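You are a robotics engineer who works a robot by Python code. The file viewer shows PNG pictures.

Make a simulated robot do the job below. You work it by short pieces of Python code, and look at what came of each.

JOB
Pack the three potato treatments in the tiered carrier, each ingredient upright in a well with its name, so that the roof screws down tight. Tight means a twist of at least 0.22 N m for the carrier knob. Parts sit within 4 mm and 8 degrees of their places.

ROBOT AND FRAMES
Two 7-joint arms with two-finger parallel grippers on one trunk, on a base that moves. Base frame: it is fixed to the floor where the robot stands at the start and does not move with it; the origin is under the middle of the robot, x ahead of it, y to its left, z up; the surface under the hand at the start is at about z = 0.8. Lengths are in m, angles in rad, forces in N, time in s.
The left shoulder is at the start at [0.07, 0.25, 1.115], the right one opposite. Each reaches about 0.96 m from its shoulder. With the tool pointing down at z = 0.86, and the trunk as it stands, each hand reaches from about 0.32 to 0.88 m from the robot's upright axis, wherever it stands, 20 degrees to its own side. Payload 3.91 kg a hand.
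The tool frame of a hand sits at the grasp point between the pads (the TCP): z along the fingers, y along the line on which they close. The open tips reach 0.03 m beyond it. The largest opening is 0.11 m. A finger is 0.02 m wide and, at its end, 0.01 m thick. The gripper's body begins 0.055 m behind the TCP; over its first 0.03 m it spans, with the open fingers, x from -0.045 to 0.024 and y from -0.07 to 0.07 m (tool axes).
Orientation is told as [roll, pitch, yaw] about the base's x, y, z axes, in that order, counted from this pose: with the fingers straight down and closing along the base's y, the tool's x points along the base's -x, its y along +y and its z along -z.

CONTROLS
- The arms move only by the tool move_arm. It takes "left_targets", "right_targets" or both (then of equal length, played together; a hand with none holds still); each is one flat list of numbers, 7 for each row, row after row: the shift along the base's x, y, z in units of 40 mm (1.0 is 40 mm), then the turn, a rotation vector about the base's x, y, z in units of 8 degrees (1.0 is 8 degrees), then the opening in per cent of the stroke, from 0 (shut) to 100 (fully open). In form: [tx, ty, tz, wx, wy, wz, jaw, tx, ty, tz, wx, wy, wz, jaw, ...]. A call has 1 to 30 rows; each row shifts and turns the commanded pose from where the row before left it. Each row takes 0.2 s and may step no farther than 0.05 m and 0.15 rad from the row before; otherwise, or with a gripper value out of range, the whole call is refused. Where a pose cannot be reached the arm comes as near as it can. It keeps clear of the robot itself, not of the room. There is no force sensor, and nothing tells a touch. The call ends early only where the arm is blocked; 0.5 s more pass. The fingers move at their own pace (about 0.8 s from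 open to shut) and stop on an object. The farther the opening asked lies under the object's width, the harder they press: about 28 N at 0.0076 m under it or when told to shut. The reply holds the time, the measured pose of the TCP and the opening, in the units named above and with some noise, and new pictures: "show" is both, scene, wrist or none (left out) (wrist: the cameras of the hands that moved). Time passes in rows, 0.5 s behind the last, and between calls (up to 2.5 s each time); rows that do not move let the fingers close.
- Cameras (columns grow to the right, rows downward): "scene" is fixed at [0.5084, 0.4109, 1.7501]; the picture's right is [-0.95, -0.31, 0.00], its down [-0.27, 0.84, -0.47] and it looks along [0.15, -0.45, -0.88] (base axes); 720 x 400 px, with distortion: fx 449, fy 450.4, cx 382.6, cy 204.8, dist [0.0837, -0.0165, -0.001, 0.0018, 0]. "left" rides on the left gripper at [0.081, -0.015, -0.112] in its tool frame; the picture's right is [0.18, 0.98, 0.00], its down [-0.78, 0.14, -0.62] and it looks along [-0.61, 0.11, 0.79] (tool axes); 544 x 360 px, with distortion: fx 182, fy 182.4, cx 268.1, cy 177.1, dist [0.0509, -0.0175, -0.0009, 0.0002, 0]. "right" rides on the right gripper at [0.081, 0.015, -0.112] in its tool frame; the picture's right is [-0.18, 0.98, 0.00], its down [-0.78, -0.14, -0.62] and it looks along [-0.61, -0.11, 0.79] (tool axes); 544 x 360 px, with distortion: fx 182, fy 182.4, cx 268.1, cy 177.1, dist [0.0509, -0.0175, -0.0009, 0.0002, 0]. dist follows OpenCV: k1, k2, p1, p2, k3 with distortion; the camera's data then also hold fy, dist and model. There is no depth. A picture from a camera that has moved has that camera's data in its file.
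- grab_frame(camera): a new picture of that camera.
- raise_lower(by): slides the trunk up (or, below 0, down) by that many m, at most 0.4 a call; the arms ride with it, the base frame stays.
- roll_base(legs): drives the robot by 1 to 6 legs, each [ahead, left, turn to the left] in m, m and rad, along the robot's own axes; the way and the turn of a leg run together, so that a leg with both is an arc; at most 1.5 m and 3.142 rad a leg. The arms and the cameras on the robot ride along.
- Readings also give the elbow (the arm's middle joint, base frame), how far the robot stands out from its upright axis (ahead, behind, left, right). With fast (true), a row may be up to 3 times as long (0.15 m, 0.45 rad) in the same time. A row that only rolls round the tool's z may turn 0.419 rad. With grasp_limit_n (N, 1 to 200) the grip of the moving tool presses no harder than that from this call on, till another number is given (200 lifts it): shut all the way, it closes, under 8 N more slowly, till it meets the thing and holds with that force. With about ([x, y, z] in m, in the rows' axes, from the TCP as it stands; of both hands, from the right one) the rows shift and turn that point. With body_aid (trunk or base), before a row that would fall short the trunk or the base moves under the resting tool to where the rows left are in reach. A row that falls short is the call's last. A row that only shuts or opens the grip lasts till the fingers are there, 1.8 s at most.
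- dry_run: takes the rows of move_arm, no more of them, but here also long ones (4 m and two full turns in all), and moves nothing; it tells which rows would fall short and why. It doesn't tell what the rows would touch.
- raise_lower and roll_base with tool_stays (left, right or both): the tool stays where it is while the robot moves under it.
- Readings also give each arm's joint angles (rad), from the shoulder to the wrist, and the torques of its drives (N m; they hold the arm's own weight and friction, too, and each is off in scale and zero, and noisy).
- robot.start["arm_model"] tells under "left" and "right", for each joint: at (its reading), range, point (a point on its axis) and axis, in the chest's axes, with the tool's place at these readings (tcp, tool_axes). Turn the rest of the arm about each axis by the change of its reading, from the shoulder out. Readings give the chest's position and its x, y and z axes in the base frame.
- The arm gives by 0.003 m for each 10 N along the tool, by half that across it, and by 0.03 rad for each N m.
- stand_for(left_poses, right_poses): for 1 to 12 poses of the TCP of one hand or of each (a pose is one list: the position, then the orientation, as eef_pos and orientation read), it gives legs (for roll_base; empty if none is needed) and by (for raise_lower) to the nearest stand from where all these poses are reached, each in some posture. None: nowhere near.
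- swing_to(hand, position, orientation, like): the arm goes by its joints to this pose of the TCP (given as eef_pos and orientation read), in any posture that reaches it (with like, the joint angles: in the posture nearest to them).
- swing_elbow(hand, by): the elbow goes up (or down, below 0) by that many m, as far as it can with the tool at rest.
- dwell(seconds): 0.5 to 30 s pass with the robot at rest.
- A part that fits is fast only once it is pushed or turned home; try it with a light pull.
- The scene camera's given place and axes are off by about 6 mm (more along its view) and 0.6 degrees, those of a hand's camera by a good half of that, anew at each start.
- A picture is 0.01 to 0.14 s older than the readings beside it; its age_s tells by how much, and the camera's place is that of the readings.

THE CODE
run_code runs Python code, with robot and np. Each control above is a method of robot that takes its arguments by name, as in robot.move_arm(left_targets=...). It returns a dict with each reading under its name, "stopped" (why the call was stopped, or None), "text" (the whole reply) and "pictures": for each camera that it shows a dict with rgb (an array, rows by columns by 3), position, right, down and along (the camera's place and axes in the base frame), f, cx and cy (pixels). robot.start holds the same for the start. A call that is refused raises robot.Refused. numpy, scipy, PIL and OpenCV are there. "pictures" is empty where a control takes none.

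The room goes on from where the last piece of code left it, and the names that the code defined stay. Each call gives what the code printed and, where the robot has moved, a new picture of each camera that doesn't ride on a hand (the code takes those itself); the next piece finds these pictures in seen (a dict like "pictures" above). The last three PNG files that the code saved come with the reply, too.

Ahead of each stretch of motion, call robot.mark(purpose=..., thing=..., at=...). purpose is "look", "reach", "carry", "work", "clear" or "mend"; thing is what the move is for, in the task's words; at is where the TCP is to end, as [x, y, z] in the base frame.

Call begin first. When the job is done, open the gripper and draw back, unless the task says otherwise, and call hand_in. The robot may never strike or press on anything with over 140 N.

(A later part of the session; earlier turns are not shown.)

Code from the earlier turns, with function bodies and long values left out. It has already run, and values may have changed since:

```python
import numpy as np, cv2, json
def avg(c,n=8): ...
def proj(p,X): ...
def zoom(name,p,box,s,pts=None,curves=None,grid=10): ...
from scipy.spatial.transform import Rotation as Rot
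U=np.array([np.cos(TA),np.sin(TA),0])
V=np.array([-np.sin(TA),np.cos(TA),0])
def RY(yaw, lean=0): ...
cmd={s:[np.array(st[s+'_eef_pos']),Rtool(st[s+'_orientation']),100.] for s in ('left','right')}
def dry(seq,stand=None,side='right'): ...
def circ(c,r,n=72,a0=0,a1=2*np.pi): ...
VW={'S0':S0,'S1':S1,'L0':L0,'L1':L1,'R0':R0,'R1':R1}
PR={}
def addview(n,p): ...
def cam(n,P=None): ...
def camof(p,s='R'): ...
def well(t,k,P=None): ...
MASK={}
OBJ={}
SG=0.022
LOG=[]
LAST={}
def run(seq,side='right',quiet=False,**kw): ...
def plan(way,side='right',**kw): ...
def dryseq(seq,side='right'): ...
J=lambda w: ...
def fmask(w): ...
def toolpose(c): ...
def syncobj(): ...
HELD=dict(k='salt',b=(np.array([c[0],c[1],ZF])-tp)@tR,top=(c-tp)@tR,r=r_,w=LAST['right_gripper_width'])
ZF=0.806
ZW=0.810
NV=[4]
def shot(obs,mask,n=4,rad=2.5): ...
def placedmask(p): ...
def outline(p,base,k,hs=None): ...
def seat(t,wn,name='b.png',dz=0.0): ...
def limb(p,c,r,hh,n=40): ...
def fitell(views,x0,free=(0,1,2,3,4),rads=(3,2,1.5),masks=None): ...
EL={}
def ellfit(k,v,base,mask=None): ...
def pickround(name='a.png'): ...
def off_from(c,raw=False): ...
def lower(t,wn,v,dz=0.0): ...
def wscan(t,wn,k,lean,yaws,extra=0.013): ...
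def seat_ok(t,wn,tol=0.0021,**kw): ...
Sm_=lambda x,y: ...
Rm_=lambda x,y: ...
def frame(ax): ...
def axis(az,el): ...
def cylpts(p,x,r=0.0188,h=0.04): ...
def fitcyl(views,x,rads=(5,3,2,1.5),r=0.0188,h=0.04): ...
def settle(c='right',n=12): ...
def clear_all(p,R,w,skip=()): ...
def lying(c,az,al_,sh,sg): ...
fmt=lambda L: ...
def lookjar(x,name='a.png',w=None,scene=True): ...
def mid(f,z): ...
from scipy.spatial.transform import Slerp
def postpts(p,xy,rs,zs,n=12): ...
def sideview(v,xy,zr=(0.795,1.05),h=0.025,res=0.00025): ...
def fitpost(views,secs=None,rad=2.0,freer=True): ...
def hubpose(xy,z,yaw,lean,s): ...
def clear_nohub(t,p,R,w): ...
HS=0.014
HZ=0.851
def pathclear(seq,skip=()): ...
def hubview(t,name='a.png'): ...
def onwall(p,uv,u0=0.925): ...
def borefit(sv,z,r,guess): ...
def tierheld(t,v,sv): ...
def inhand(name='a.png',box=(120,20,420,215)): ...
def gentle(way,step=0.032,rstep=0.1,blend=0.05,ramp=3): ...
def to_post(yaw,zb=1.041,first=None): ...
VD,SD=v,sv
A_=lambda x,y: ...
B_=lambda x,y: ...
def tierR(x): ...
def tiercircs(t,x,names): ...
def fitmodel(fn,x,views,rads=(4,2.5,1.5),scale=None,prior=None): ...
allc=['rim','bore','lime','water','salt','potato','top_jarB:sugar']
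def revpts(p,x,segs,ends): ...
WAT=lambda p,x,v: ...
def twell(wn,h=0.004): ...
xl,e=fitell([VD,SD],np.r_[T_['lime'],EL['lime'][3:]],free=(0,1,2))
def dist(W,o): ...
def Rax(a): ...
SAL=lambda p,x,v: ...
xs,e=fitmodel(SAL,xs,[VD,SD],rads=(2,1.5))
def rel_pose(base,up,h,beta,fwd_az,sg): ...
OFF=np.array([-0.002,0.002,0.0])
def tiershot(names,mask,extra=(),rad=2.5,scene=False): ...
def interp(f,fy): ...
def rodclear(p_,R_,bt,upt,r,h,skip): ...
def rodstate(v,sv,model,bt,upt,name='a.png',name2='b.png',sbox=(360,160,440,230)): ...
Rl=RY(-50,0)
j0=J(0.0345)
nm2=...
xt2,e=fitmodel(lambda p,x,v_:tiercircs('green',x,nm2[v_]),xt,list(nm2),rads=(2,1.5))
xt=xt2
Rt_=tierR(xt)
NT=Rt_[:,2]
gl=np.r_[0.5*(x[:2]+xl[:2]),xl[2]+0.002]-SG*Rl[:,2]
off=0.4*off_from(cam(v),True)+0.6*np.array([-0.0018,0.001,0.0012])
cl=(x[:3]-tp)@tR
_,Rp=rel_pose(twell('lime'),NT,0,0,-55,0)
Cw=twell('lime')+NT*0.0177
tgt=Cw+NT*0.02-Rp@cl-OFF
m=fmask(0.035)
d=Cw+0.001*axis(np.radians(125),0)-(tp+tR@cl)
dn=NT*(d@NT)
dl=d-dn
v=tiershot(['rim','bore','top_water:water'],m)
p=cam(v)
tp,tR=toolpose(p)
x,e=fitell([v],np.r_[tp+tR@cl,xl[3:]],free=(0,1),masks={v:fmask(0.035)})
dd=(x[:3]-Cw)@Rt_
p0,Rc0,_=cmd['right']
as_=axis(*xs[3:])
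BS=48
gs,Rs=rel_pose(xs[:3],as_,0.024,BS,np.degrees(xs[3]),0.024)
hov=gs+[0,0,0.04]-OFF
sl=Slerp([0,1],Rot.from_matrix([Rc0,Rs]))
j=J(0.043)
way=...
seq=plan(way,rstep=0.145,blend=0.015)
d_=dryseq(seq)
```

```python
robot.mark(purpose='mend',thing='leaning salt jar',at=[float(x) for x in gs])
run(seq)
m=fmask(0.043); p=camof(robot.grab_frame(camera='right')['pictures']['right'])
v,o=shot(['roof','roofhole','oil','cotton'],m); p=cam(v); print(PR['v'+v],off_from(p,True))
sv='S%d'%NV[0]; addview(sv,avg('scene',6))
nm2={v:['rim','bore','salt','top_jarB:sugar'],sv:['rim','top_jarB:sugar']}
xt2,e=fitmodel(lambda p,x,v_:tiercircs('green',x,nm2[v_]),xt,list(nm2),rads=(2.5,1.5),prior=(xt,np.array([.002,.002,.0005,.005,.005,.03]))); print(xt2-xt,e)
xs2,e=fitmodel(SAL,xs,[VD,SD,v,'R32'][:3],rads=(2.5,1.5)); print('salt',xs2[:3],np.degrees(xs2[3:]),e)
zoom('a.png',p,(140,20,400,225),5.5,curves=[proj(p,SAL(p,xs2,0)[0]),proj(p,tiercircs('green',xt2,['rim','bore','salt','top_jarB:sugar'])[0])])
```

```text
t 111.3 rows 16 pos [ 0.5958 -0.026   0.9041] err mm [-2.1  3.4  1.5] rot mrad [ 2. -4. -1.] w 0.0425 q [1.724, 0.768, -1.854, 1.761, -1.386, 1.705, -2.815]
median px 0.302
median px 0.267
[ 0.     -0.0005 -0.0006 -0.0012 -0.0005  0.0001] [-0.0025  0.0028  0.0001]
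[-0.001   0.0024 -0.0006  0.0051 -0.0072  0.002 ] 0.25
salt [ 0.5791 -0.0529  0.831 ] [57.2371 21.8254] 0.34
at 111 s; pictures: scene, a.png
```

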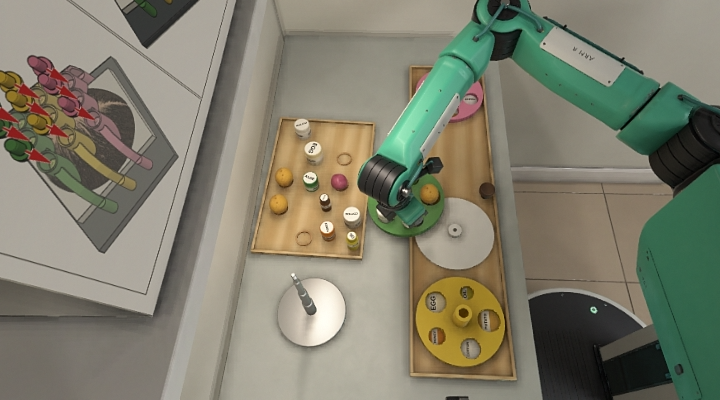

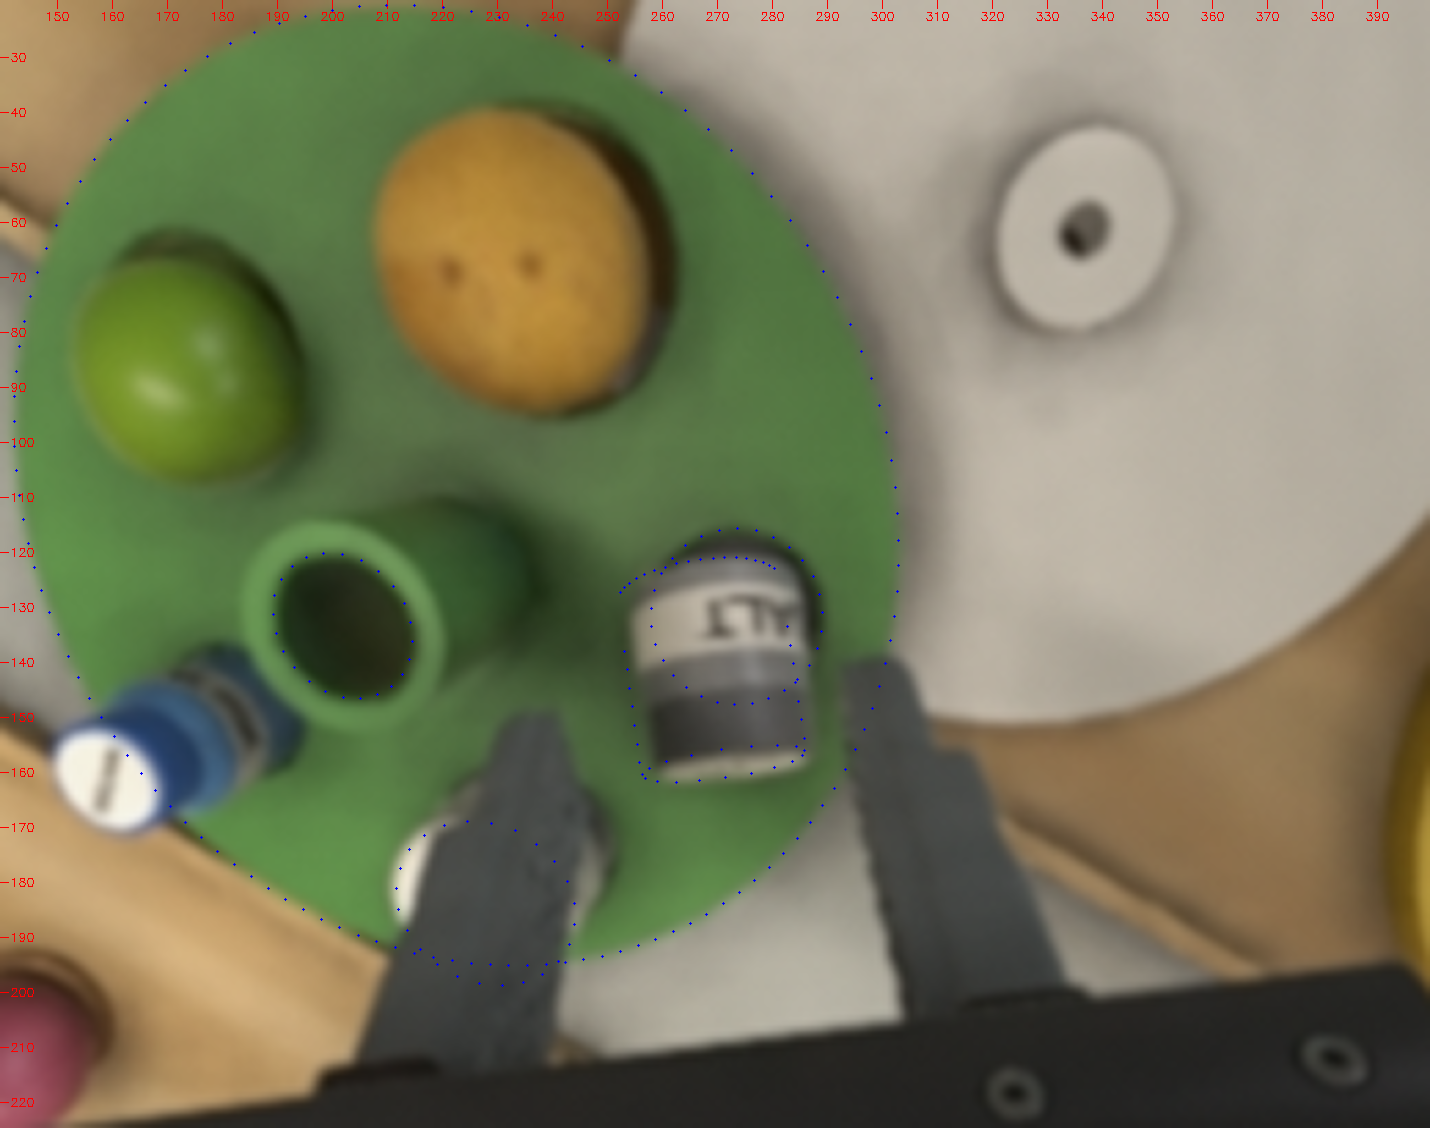

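```python
sh=xt2[:3]-xt[:3]; xt=xt2.copy(); Rt_=tierR(xt); NT=Rt_[:,2]
xs0=xs+np.r_[sh,0,0]
xs2,e=fitmodel(SAL,xs0,[v],rads=(2.5,1.5),prior=(xs0,np.array([.002,.002,.0005,.05,.03]))); print('salt',xs2[:3],np.degrees(xs2[3:]),e,xs0[:3]); xs=xs2
def synctier():
    OBJ['tier_green'].update(p=xt[:3].copy(),R=Rt_)
    for k,wn in (('jarB','sugar'),('water','water'),('lime','lime'),('pot3','potato')): OBJ[k].update(p=twell(wn),R=Rt_)
synctier(); as_=axis(*xs[3:]); OBJ['salt'].update(p=xs[:3].copy(),R=Rax(as_))
gs,Rs=rel_pose(xs[:3],as_,0.0245,BS,np.degrees(xs[3]),0.0245); print(fmt(clear_all(gs,Rs,0.042,('salt',))))
off=0.5*off_from(cam(v),True)+0.5*np.array([-0.0018,0.0018,0.0008]); p0=cmd['right'][0]; d=gs-off-p0; j=J(0.0425)
run([(p0+d*[1,1,.25],Rs,j),(p0+d*[1,1,.6],Rs,j),(p0+d*[1,1,.88],Rs,j),(p0+d,Rs,j),(p0+d,Rs,0)],grasp_limit_n=20)
m=fmask(0.031); cv2.circle(m,(268,150),22,1,-1)
v,o=shot(['roof','roofhole'],m); p=cam(v); MASK[v]=m
nm2={v:['rim','bore']}
xt2,e=fitmodel(lambda p,x,v_:tiercircs('green',x,nm2[v_]),xt,list(nm2),rads=(2.5,1.5),prior=(xt,np.array([.002,.002,.0003,.003,.003,.001]))); print(xt2-xt,e)
MASK[v]=fmask(0.024)
xs3,e=fitmodel(SAL,xs,[v],rads=(3,2,1.5),prior=(xs,np.array([.002,.002,.0007,.05,.04]))); print('salt',xs3[:3],np.degrees(xs3[3:]),e)
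tp,tR=toolpose(p); bt=(xs3[:3]-tp)@tR; upt=axis(*xs3[3:])@tR; print(bt,upt,off_from(p,True))
zoom('a.png',p,(170,70,350,215),7,curves=[proj(p,SAL(p,xs3,0)[0]),proj(p,tiercircs('green',xt2,['rim','bore','salt'])[0])])
```

```text
salt [ 0.5761 -0.0514  0.8361] [55.0035 20.096 ] 0.16 [ 0.5782 -0.0506  0.8305]
[('jarB', 8.9), ('tier_green', 9.1), ('roof', 23.7)]
t 114.0 rows 5 pos [ 0.595  -0.0247  0.8659] err mm [-1.7  2.7 -0.9] rot mrad [-4.  4. -0.] w 0.0309 q [1.684, 0.733, -1.906, 1.719, -1.395, 1.663, -2.796]
median px 0.251
median px 0.293
[-0.0004  0.0004 -0.     -0.0077 -0.0021 -0.    ] 0.13
salt [ 0.5759 -0.0512  0.8357] [55.7475 19.7441] 0.17
[0.0193 0.0001 0.0397] [-0.7445  0.0109 -0.6676] [-0.002   0.0031 -0.0016]
at 114 s; pictures: scene, a.png
```

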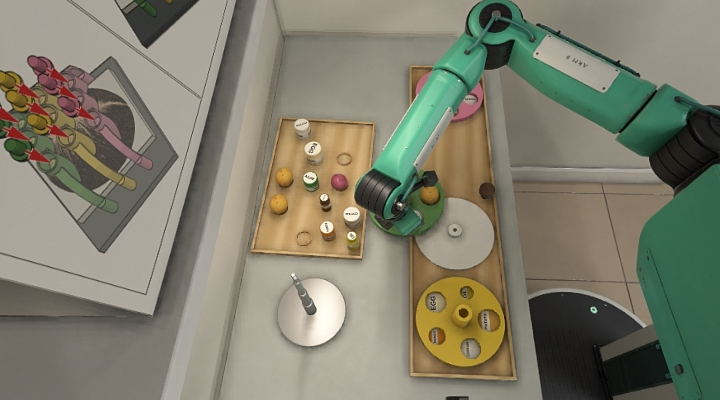

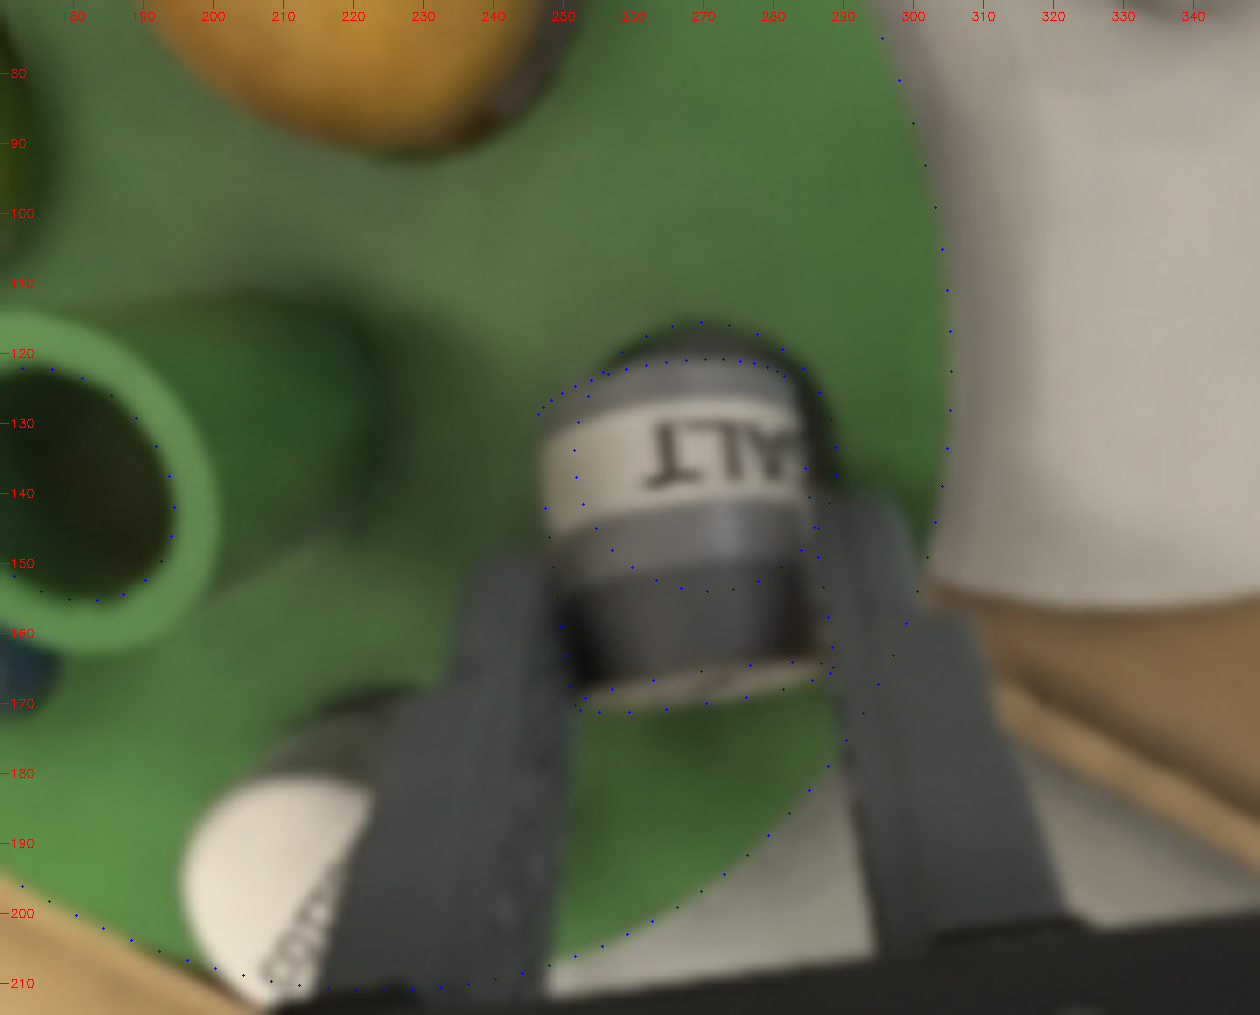

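```python
xt[:2]=xt2[:2]; synctier()
bt=np.array([0.0188,0,0.0405]); BS=48.0; upt=np.array([-np.sin(np.radians(BS)),0,-np.cos(np.radians(BS))])
_,Rp=rel_pose(twell('salt'),NT,0.03,BS,53,0.025)
p0,Rc0,_=cmd['right']; ct=bt+0.018*upt; C0=p0+Rc0@ct; C1=twell('salt')+NT*(0.0195+0.018)-OFF; sl=Slerp([0,1],Rot.from_matrix([Rc0,Rp]))
way=[(p0+[0.002,0.002,0.012],Rc0,0)]
for f,fx,z in ((0.25,0.2,0.862),(0.6,0.6,0.866),(0.92,0.95,0.864)):
    R=sl(f).as_matrix(); C=C0+(C1-C0)*fx; C[2]=z; way.append((C-R@ct,R,0))
way.append((C1-Rp@ct,Rp,0))
seq=plan(way,step=0.012,rstep=0.135,blend=0.008); d_=dryseq(seq); print(len(seq),d_); assert d_.startswith('every')
print([(k[:5],float(d)) for k,d in [clear_all(p_+OFF,R_,0.031,('salt',))[0] for p_,R_,_ in seq]]); print([rodclear(p_+OFF,R_,bt,upt,.016,.035,('salt',)) for p_,R_,_ in seq])
robot.mark(purpose='mend',thing='salt',at=[float(x) for x in seq[-1][0]-NT*0.0195])
run(seq)
m=fmask(0.031); cv2.rectangle(m,(244,118),(292,175),1,-1)
v=tiershot(['rim','salt','top_jarB:sugar'],m|placedmask(camof(robot.grab_frame(camera='right')['pictures']['right']))*0,extra=('roof','plate')); MASK[v]=fmask(0.022)
sv='S%d'%NV[0]; addview(sv,avg('scene',5))
Bs,Bm=rodstate(v,sv,SAL,bt,upt,sbox=(370,175,450,245)); print((Bs-twell('salt'))@Rt_,(Bm-twell('salt'))@Rt_)
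```

```text
11 every row is in reach
[('jarB', 12.8), ('jarB', 14.6), ('jarB', 16.6), ('tier_', 17.3), ('tier_', 17.3), ('tier_', 16.9), ('tier_', 16.6), ('tier_', 15.9), ('tier_', 14.3), ('tier_', 12.2), ('tier_', 11.1)]
[(0, 'tier_g'), (8, 'tier_g'), (10, 'tier_g'), (12, 'tier_g'), (13, 'tier_g'), (14, 'tier_g'), (16, 'tier_g'), (16, 'tier_g'), (17, 'tier_g'), (14, 'tier_g'), (11, 'tier_g')]
t 116.6 rows 11 pos [ 0.5741 -0.0566  0.8801] err mm [-1.1  0.9 -0.2] rot mrad [ 3.  0. -6.] w 0.0309 q [1.491, 1.361, -1.77, 2.258, -2.058, 0.668, -2.59]
R42 n 112 [-0.0001 -0.0005 -0.0002  0.0003 -0.0002  0.0001] off [-0.0022 -0.0002  0.0004]
seen - model [ 0.7  1.4 -1. ] tilt [-1.349  -2.3012] 0.31
[-0.0003  0.0009  0.019 ] [0.001  0.0019 0.0198]
at 117 s; pictures: scene, a.png, b.png
```

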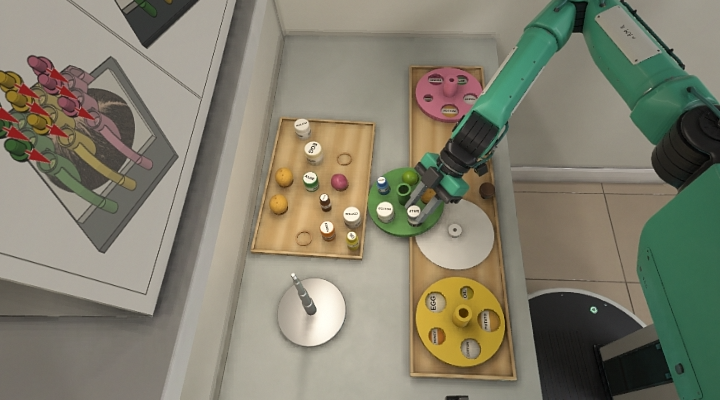

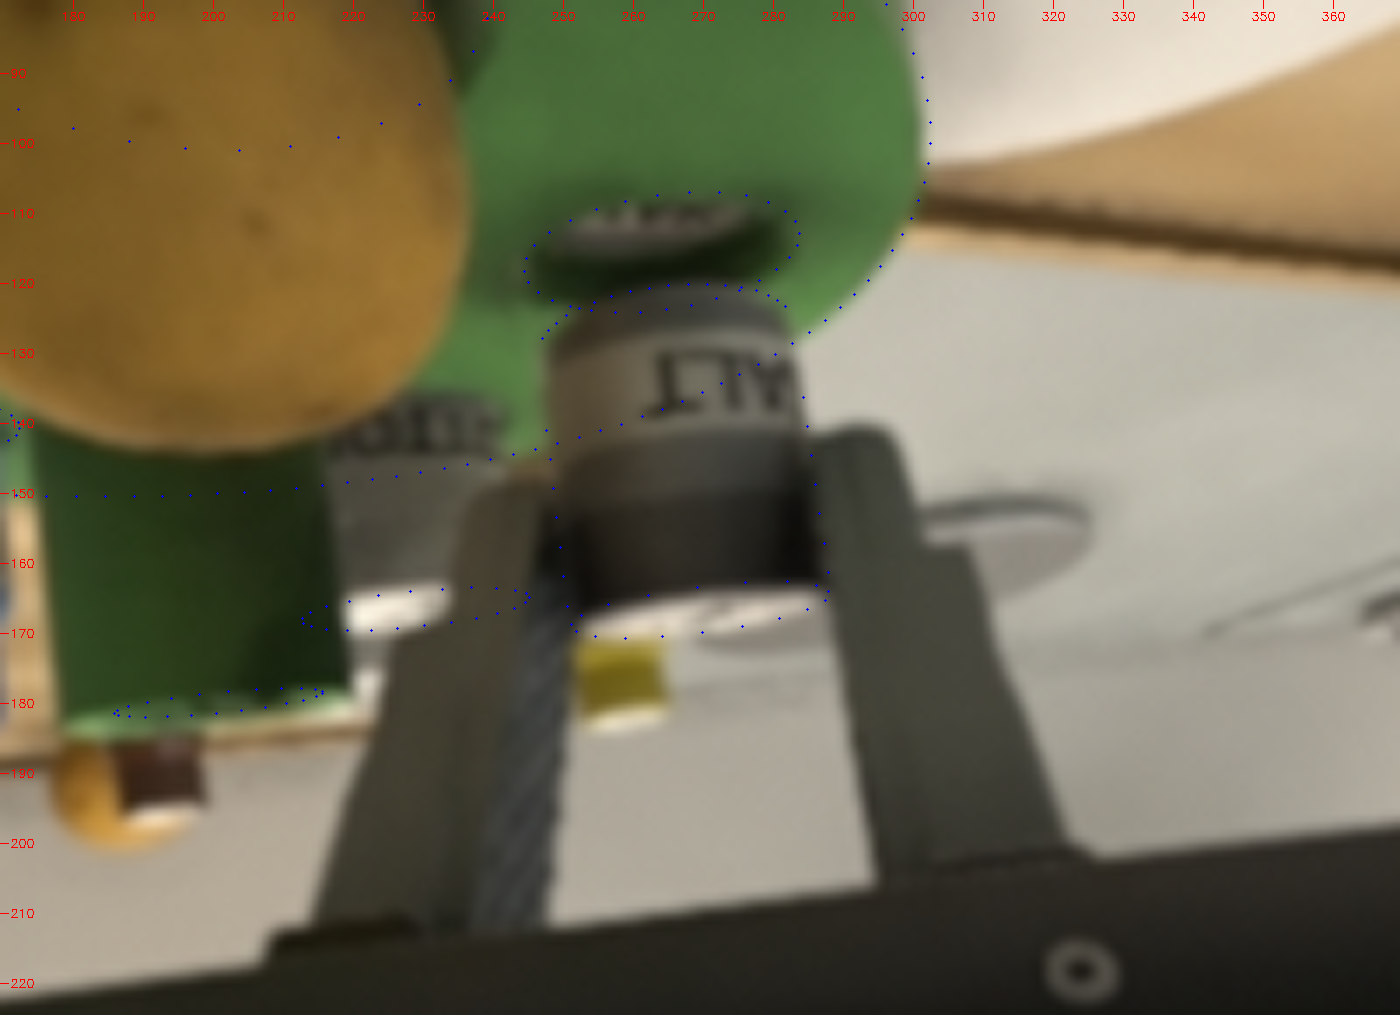

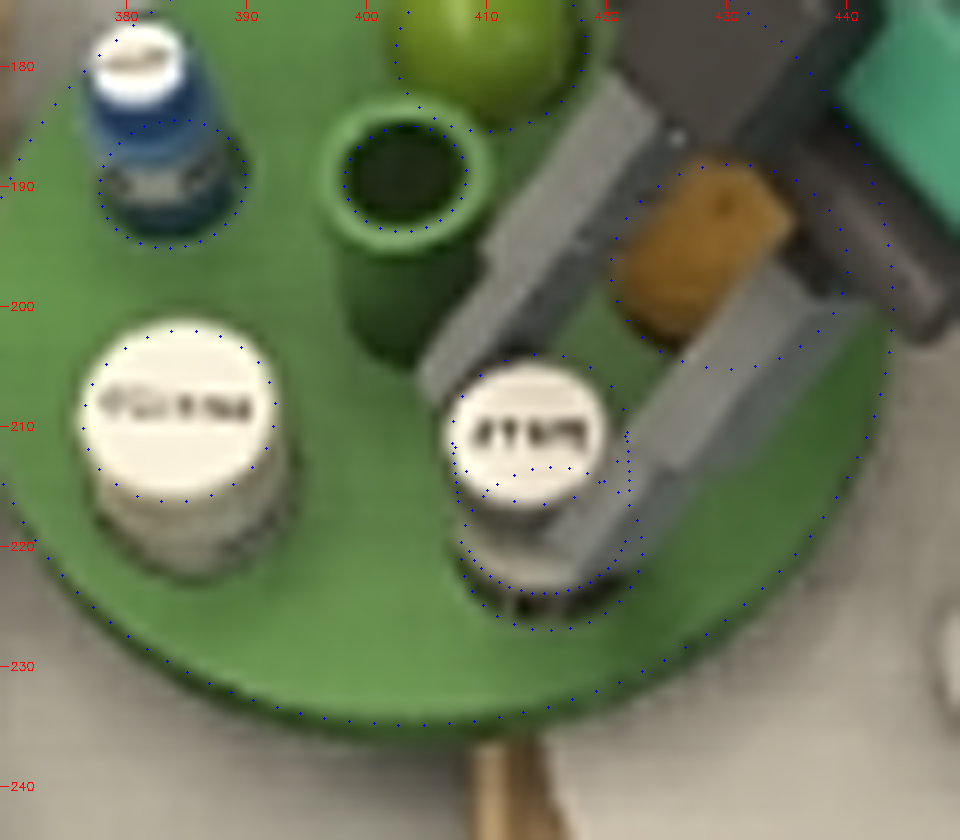

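```python
p0,Rc0,_=cmd['right']; Rn=Rot.from_rotvec(Rc0[:,1]*np.radians(1.8)).as_matrix()@Rc0
print('lid moves',(Rn@upt-Rc0@upt))
d=twell('salt')-Bs; dn=NT*(d@NT-0.0003); dl=0.3*(d-NT*(d@NT)); pb=p0+Rc0@bt-Rn@bt
run([(pb+dl+dn*f,Rn,0) for f in (0.3,0.65,0.9,1.0)])
v=tiershot(['rim','top_jarB:sugar'],m,extra=('roof','plate')); MASK[v]=fmask(0.022)
sv='S%d'%NV[0]; addview(sv,avg('scene',5))
Bs,Bm=rodstate(v,sv,lambda p,x,v:revpts(p,x,[(0.011,0.032,.016)],[(0.0345,.0158,1)]),bt,upt,sbox=(370,175,450,245)); print((Bs-twell('salt'))@Rt_,(Bm-twell('salt'))@Rt_)
```

```text
lid moves [ 0.0187  0.0249 -0.0037]
t 117.6 rows 4 pos [ 0.5717 -0.0558  0.8648] err mm [-1.8  1.1  3.3] rot mrad [ 6. -7.  3.] w 0.0309 q [1.463, 1.342, -1.78, 2.243, -2.086, 0.663, -2.585]
R43 n 128 [ 0.0004 -0.0005  0.0002  0.0008 -0.0005 -0.0006] off [-0.0018  0.0019  0.0019]
seen - model [ 0.1  0.9 -0.1] tilt [-0.3116 -1.7971] 0.21
[-0.0007 -0.0011  0.0022] [-0.0002 -0.0003  0.0023]
at 118 s; pictures: scene, a.png, b.png
```

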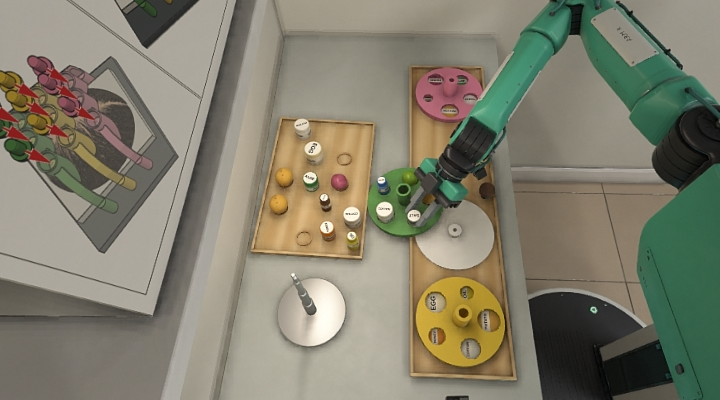

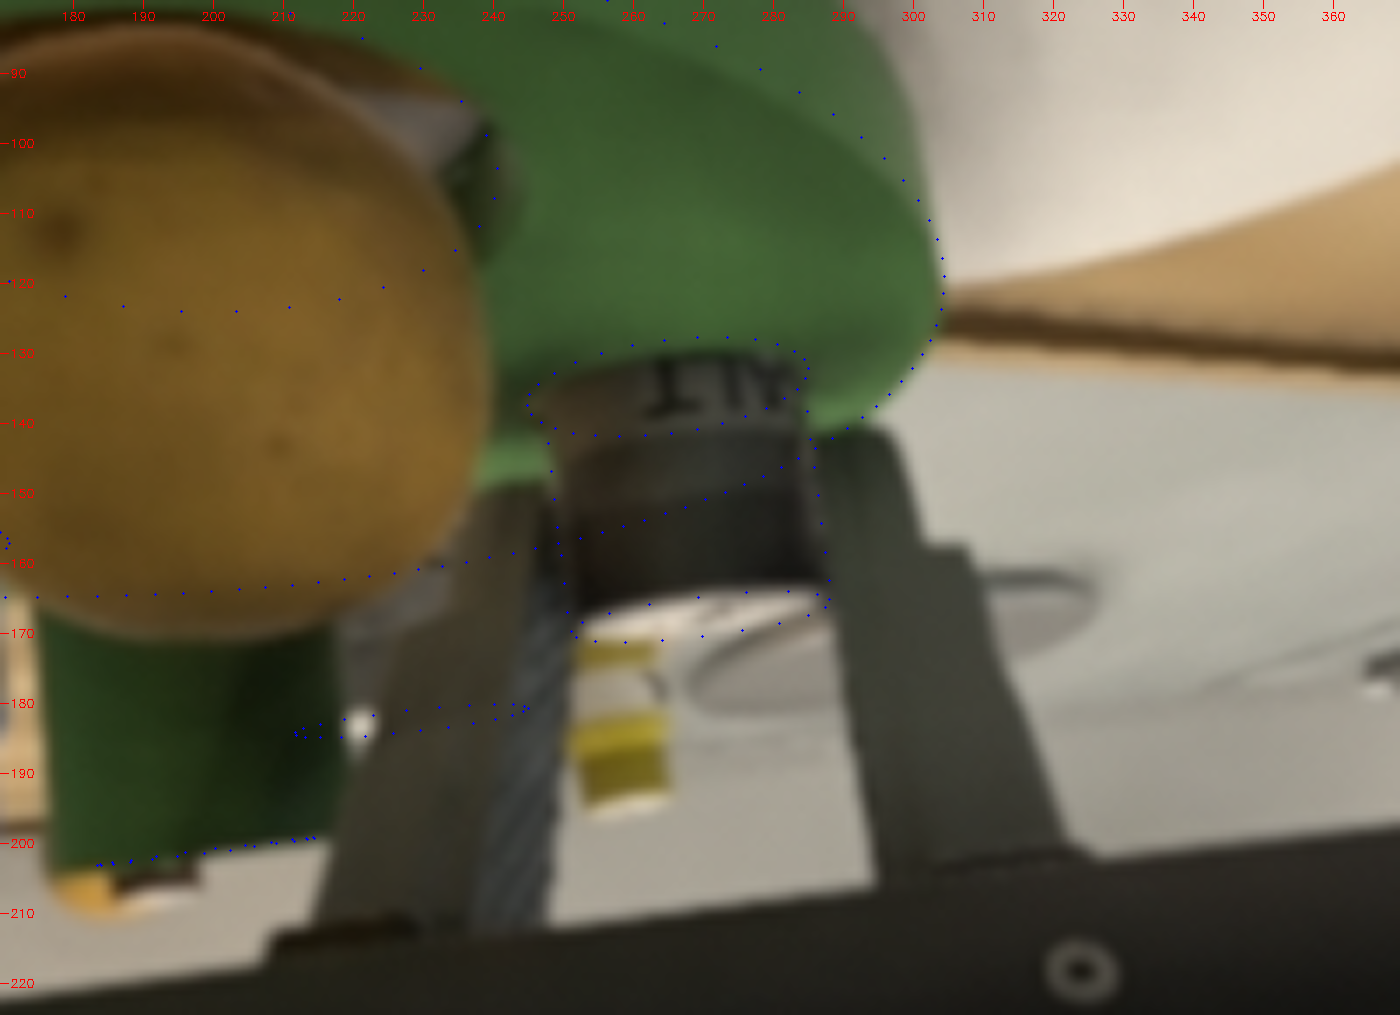

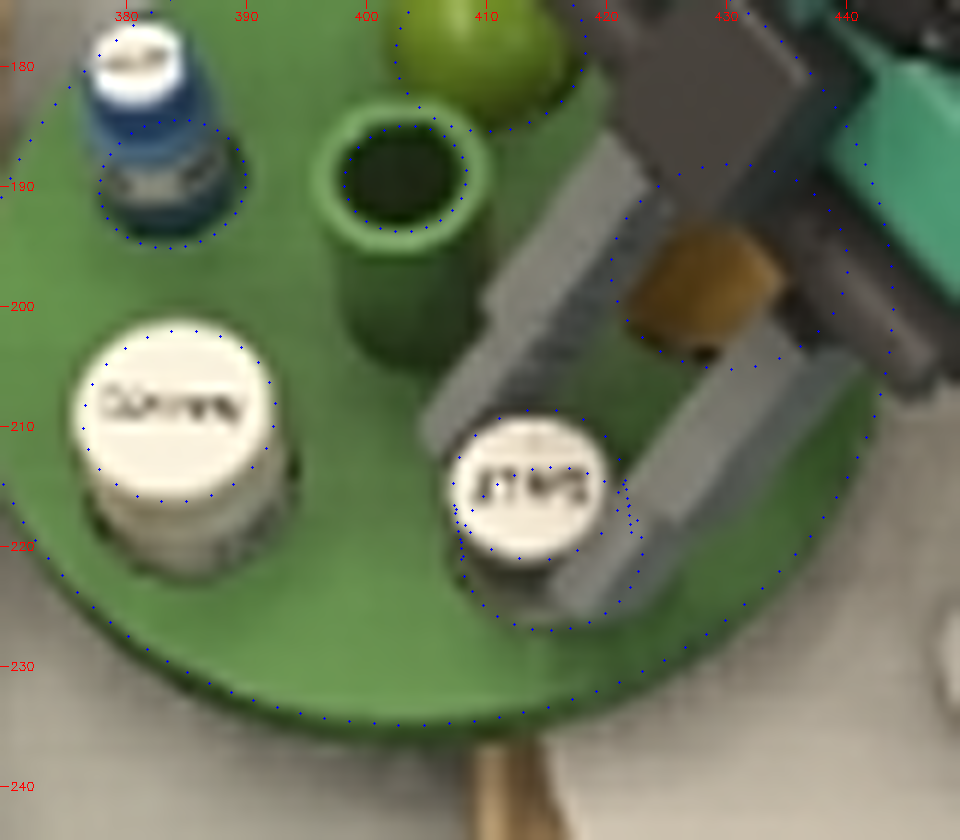

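```python
p0,Rc0,_=cmd['right']; robot.mark(purpose='clear',thing='salt',at=[float(x) for x in p0])
j0=J(0.041); run([(p0+NT*0.001,Rc0,j0)],quiet=True)
OBJ['salt'].update(p=twell('salt'),R=Rt_)
for yaw in (27,32,37,42):
    g,R=rel_pose(xt[:3],NT,HZ-ZF,45,yaw,HS); print(yaw,fmt(clear_nohub('green',g,R,0.045)))
g,Rg=rel_pose(xt[:3],NT,HZ-ZF,45,37,HS); j=J(0.046); p0,Rc0,_=cmd['right']; hov=g+NT*0.04-OFF; sl=Slerp([0,1],Rot.from_matrix([Rc0,Rg]))
seq=plan([(p0+NT*0.052,Rc0,j0),(hov+NT*0.012,Rg,j),(hov,Rg,j)],step=0.025,blend=0.012); d_=dryseq(seq); print(len(seq),d_,pathclear([(p_+OFF,R_,j_) for p_,R_,j_ in seq])); assert d_.startswith('every')
robot.mark(purpose='mend',thing='dropped green tier',at=[float(x) for x in g])
run(seq)
NV[0]+=1; v='R%d'%NV[0]; addview(v,avg('right',4)); MASK[v]=fmask(0.046); sv='S%d'%NV[0]; addview(sv,avg('scene',6))
nm2={v:['rim','bore','top_salt:salt'],sv:['rim','top_jarB:sugar','top_salt:salt','top_water:water']}
xt2,e=fitmodel(lambda p,x,v_:tiercircs('green',x,nm2[v_]),xt,list(nm2),rads=(2.5,1.5),prior=(xt,np.array([.002,.002,.001,.01,.01,.03]))); print(xt2-xt,np.degrees(xt2[3:]),e,off_from(cam(v),True))
cc=['rim','bore','top_salt:salt','top_jarB:sugar','top_water:water']
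p=cam(v); zoom('a.png',p,(110,0,430,215),4.5,curves=[proj(p,tiercircs('green',xt2,cc)[0])]); ps=cam(sv); zoom('b.png',ps,(360,155,450,245),11,curves=[proj(ps,tiercircs('green',xt2,cc)[0])])
```

```text
27 [('salt', 8.4), ('lime', 9.1), ('jarB', 13.1)]
32 [('salt', 9.5), ('lime', 9.5), ('water', 11.8)]
37 [('water', 10.0), ('salt', 10.4), ('lime', 10.5)]
42 [('water', 8.9), ('salt', 10.5), ('lime', 12.0)]
6 every row is in reach [('salt', 4), ('tier_g', 11), ('tier_g', 11), ('tier_g', 14), ('tier_g', 16), ('tier_g', 9)]
t 120.0 rows 6 pos [ 0.6159 -0.0937  0.9065] err mm [-3.8 -0.4 -0.1] rot mrad [-1. -0. -4.] w 0.046 q [1.524, 1.365, -1.702, 2.213, -2.098, 0.873, -2.379]
[ 0.0012  0.0003  0.0014 -0.0064  0.0031 -0.0145] [  -2.359     7.2046 -158.2769] 0.23 [-0.0028 -0.0007  0.0013]
at 120 s; pictures: scene, a.png, b.png
```

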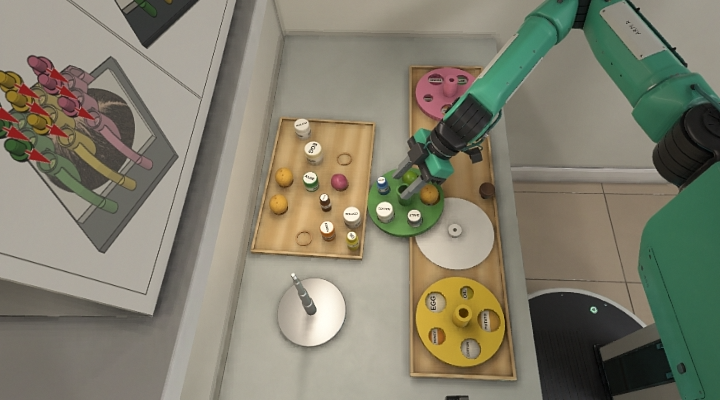

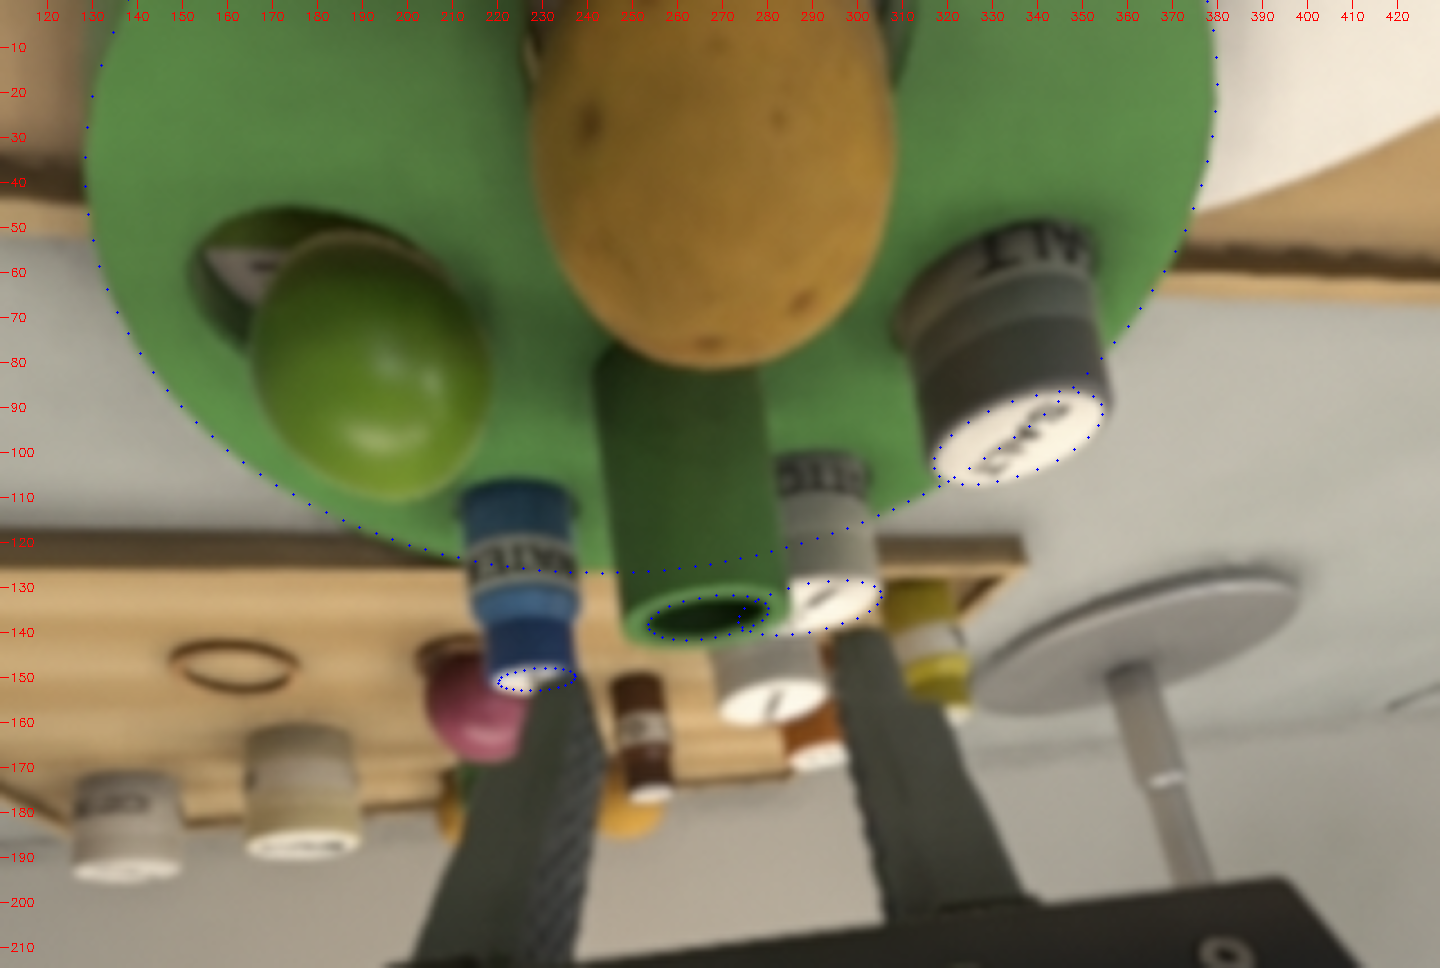

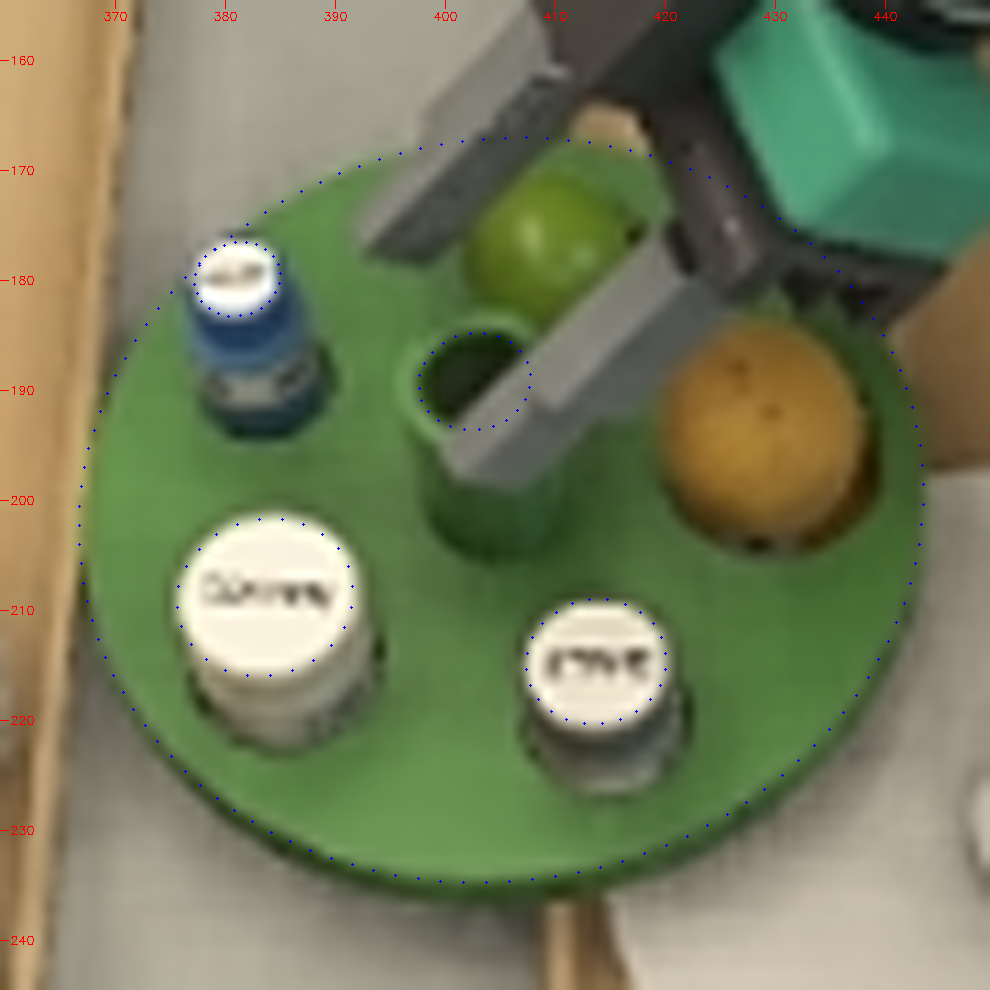

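```python
xt=xt2.copy(); Rt_=tierR(xt); NT=Rt_[:,2]; synctier(); OBJ['salt'].update(p=twell('salt'),R=Rt_); VH,SH=v,sv
for k,wn,hc in (('pot3','potato',.021),('lime','lime',.0177)):
    c0=twell(wn)+NT*hc; x,e=fitell([VH,SH,'R40'],np.r_[c0+[0.003,0.001,0],EL[k][3:]],free=(0,1,2),rads=(4,2.5,1.5)); print('now',k,np.round((x[:3]-twell(wn))@Rt_*1000,1),np.round((x[:3]-c0)*1000,1),round(e,2))
print([k for k in VW if k[0]=='S'])
g0=PR['green'].copy(); PR['green'][:]=PR['green0']
for k,wn,hc in (('pot3','potato',.021),('lime','lime',.0177)):
    c0=well('green',wn); c0[2]=ZW+hc
    for vs in (['R16','R17'],['R21','R22','S4'],['R26','S26']):
        if k=='lime' and vs[0]=='R16': continue
        x,e=fitell(vs,np.r_[c0,EL[k][3:]],free=(0,1,2),rads=(4,2.5,1.5),masks={v_:fmask(0.036) for v_ in vs if v_[0]=='R'}); print('level',k,vs,np.round((x[:3]-c0)*1000,1),round(e,2))
PR['green'][:]=g0
```

```text
now pot3 [-2.   1.5 20.8] [ 2.4 -0.7 -0.4] 0.33
now lime [-3.2 -1.4 17.1] [ 2.4  2.4 -1. ] 0.62
['S0', 'S1', 'S2', 'S3', 'S4', 'S24', 'S25', 'S26', 'S27', 'S5', 'S28', 'S29', 'S30', 'S31', 'S33', 'S34', 'S35', 'S40', 'S42', 'S43', 'S44']
level pot3 ['R16', 'R17'] [ 0.1 -0.6 -1.7] 0.45
level pot3 ['R21', 'R22', 'S4'] [0.1 0.6 2.3] 0.25
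level pot3 ['R26', 'S26'] [ 0.1 -0.2 -0.9] 0.3
level lime ['R21', 'R22', 'S4'] [-2.2  3.7  8.1] 0.38
level lime ['R26', 'S26'] [-1.1 -0.6  0.3] 0.35
at 120 s; pictures: none, as the robot has not moved
```

```python
g,Rg=rel_pose(xt[:3],NT,HZ-ZF,45,37,HS); off=0.5*off_from(cam(VH),True)+0.5*np.array([-0.002,0.0015,0.0005]); p0=cmd['right'][0]; d=g-off-p0; dn=NT*(d@NT); dl=d-dn
run([(p0+dl+dn*f,Rg,j) for f in (.25,.6,.88,1)]+[(p0+d,Rg,0)],grasp_limit_n=200)
NV[0]+=1; v='R%d'%NV[0]; addview(v,avg('right',4)); MASK[v]=fmask(0.032); sv='S%d'%NV[0]; addview(sv,avg('scene',6))
def tier_in_tool(t,v,sv,x0,names_r=('rim',),names_s=('rim','bore')):
    nm2={v:list(names_r),sv:list(names_s)}
    x,e=fitmodel(lambda p,x,v_:tiercircs(t,x,nm2[v_]),x0,list(nm2),rads=(2.5,1.5),prior=(x0,np.array([.003,.003,.002,.02,.02,.03])))
    tp,tR=toolpose(cam(v)); print('tier',x[:3],np.degrees(x[3:]),e,'in tool',(x[:3]-tp)@tR,tierR(x)[:,2]@tR); return x,(x[:3]-tp)@tR,tierR(x)[:,2]@tR
x,b,upt=tier_in_tool('green',v,sv,xt,names_s=('rim','bore','top_jarB:sugar','top_salt:salt','top_water:water'))
HELD.clear(); HELD.update(k='tier_green',t='green',b=np.array([b[0],0,b[2]]),w=LAST['right_gripper_width'],ref=VW[v]['rgb'].copy())
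p0,Rc0,_=cmd['right']; B0=p0+Rc0@HELD['b']; Rl=RY(37,45); sl=Slerp([0,1],Rot.from_matrix([Rc0,Rl]))
seq=[]
for f,z,du in ((0.1,0.004,0),(0.35,0.011,-0.001),(0.65,0.019,-0.003),(0.9,0.025,-0.004),(1,0.027,-0.005)):
    R=sl(f).as_matrix(); seq.append((B0+[0,0,z]+du*U-R@HELD['b'],R,0))
robot.mark(purpose='mend',thing='green tier',at=[float(x) for x in seq[-1][0]])
run(seq)
p=inhand(); NV[0]+=1; v='R%d'%NV[0]; addview(v,p); MASK[v]=fmask(0.032); sv='S%d'%NV[0]; addview(sv,avg('scene',6)); tp,tR=toolpose(cam(v))
x,b,upt=tier_in_tool('green',v,sv,np.r_[tp+tR@HELD['b'],0,0,xt[5]],names_s=('rim','bore','top_jarB:sugar','top_salt:salt','top_water:water'))
```

```text
t 121.8 rows 5 pos [ 0.614  -0.0907  0.8676] err mm [-2.5  1.8  0.2] rot mrad [-1. -5. -4.] w 0.0322 q [1.442, 1.34, -1.73, 2.194, -2.215, 0.819, -2.318]
tier [ 0.6151 -0.0883  0.8124] [  -1.8947    7.2995 -158.2457] 0.19 in tool [ 0.0336 -0.0001  0.0451] [-0.707  -0.0107 -0.7071]
t 123.4 rows 5 pos [ 0.6025 -0.0964  0.8958] err mm [-2.2 -0.1  1.9] rot mrad [ 3. -2.  1.] w 0.0322 q [1.426, 1.408, -1.7, 2.286, -2.377, 0.787, -2.236]
shift in hand px [(-1, 0, 0.93), (0, 0, 0.88), (0, 0, 0.96)]
tier [ 0.61   -0.0896  0.8408] [   0.0586    0.1421 -158.1529] 0.22 in tool [0.033  0.0001 0.0453] [-0.711  -0.0043 -0.7032]
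at 123 s; pictures: scene, a.png
```

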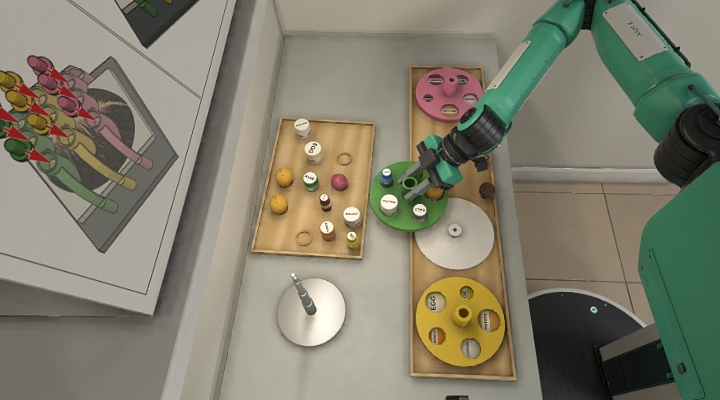

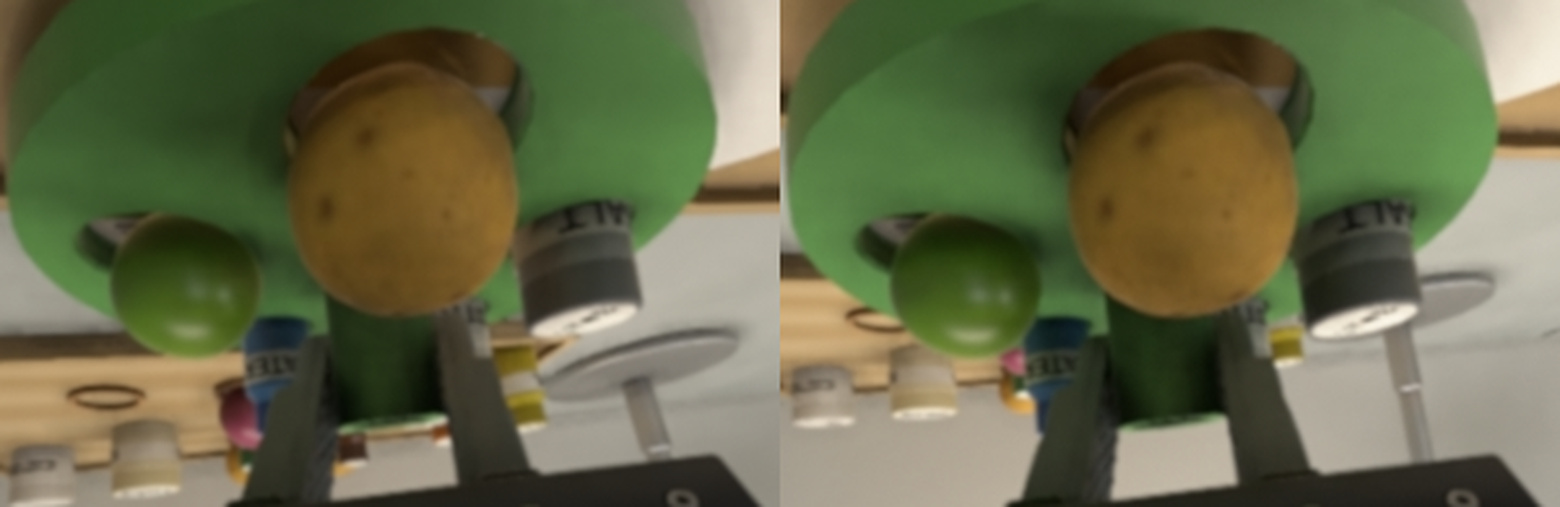

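```python
HELD['b']=np.array([0.0333,0,0.0452]); OFF=np.array([-0.0022,0.002,-0.0005])
def uv(u,v,z): return U*u+V*v+[0,0,z]
def to_post2(yaw,pts,zb=1.041,step=0.034):
    Rp=RY(yaw,45); p0,Rc0,_=cmd['right']; b=HELD['b']; sl=Slerp([0,1],Rot.from_matrix([Rc0,Rp]))
    pts=pts+[(np.r_[PR['post'],zb],1.0)]
    way=[(B-sl(f).as_matrix()@b-OFF,sl(f).as_matrix(),0) for B,f in pts]
    seq=gentle(way,step=step,blend=0.06); cl=[]; hc=[]
    skip=[k for k,o in OBJ.items() if k==HELD['k'] or (o.get('placed') and o['placed'][0]==HELD['t'])]
    for p_,R_,_ in seq:
        B=p_+OFF+R_@b; W=np.vstack([circ(B+[0,0,h],r,60) for r in (0.09,0.075,0.06,0.045,0.03,0.015) for h in (0,0.012)])
        cl.append(min((round(dist(W,o)*1000),k[:6]) for k,o in OBJ.items() if k not in skip)); hc.append(round(float(clear_all(p_+OFF,R_,0.033,skip)[0][1])) if clear_all(p_+OFF,R_,0.033,skip) else 999)
    d_=dryseq(seq); print(len(seq),d_,cl,hc); assert d_.startswith('every') and len(seq)<=30; return seq
seq=to_post2(35,[(uv(0.572,-0.10,0.845),0.3),(uv(0.615,-0.04,0.93),0.6),(uv(0.635,-0.025,1.06),0.9)])
robot.mark(purpose='carry',thing='green tier',at=[0.719,0.212,0.864])
run(seq)
assert LAST['right_gripper_width']>0.03
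def tiercheck(t,names_s=('rim','bore'),sbox=(225,205,360,335),yaw=0):
    p=inhand(); NV[0]+=1; v='R%d'%NV[0]; addview(v,p); MASK[v]=fmask(0.032); sv='S%d'%NV[0]; addview(sv,avg('scene',6)); tp,tR=toolpose(cam(v))
    Bm=tp+tR@HELD['b']; Br=LOG[-1][3]+LOG[-1][4]@HELD['b']; Bc=0.5*(Bm+Br); x0=np.r_[Bc,0,0,yaw]
    x,e=fitmodel(lambda p,x,v_:tiercircs(t,x,names_s),x0,[sv],rads=(3,2),prior=(x0,np.array([.003,.003,.0003,.004,.004,.001])))
    P_=np.r_[PR['post'],0]; print('bottom-post: cam',Bm-P_,'reading',Br-P_,'scene',x[:3]-P_,e)
    ps=cam(sv); zoom('b.png',ps,sbox,7,curves=[proj(ps,tiercircs(t,x,names_s)[0])],pts=[proj(ps,np.r_[PR['post'],1.028])])
    return v,sv,Bc,x[:3]
v,sv,Bc,Bsn=tiercheck('green')
```

```text
18 every row is in reach [(24, 'roof'), (19, 'roof'), (15, 'cotton'), (14, 'oil'), (10, 'oil'), (13, 'oil'), (21, 'oil'), (41, 'oil'), (61, 'post'), (52, 'post'), (44, 'post'), (39, 'post'), (25, 'post'), (23, 'post'), (20, 'post'), (16, 'post'), (14, 'post'), (16, 'post')] [46, 48, 56, 64, 68, 77, 91, 106, 120, 122, 116, 112, 106, 88, 63, 46, 42, 42]
t 128.2 rows 18 pos [0.7216 0.2125 1.0976] err mm [-1.   1.3  0.6] rot mrad [-3. -3. -3.] w 0.0322 q [1.749, 0.52, -1.518, 1.595, -2.016, 1.185, -2.232]
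shift in hand px [(-1, 1, 0.65), (-6, -2, 0.87), (0, 0, 0.91)]
bottom-post: cam [ 0.0024 -0.0004  1.0429] reading [ 0.0014 -0.0009  1.0421] scene [ 0.0011 -0.0008  1.0425] 0.15
at 128 s; pictures: scene, a.png, b.png
```

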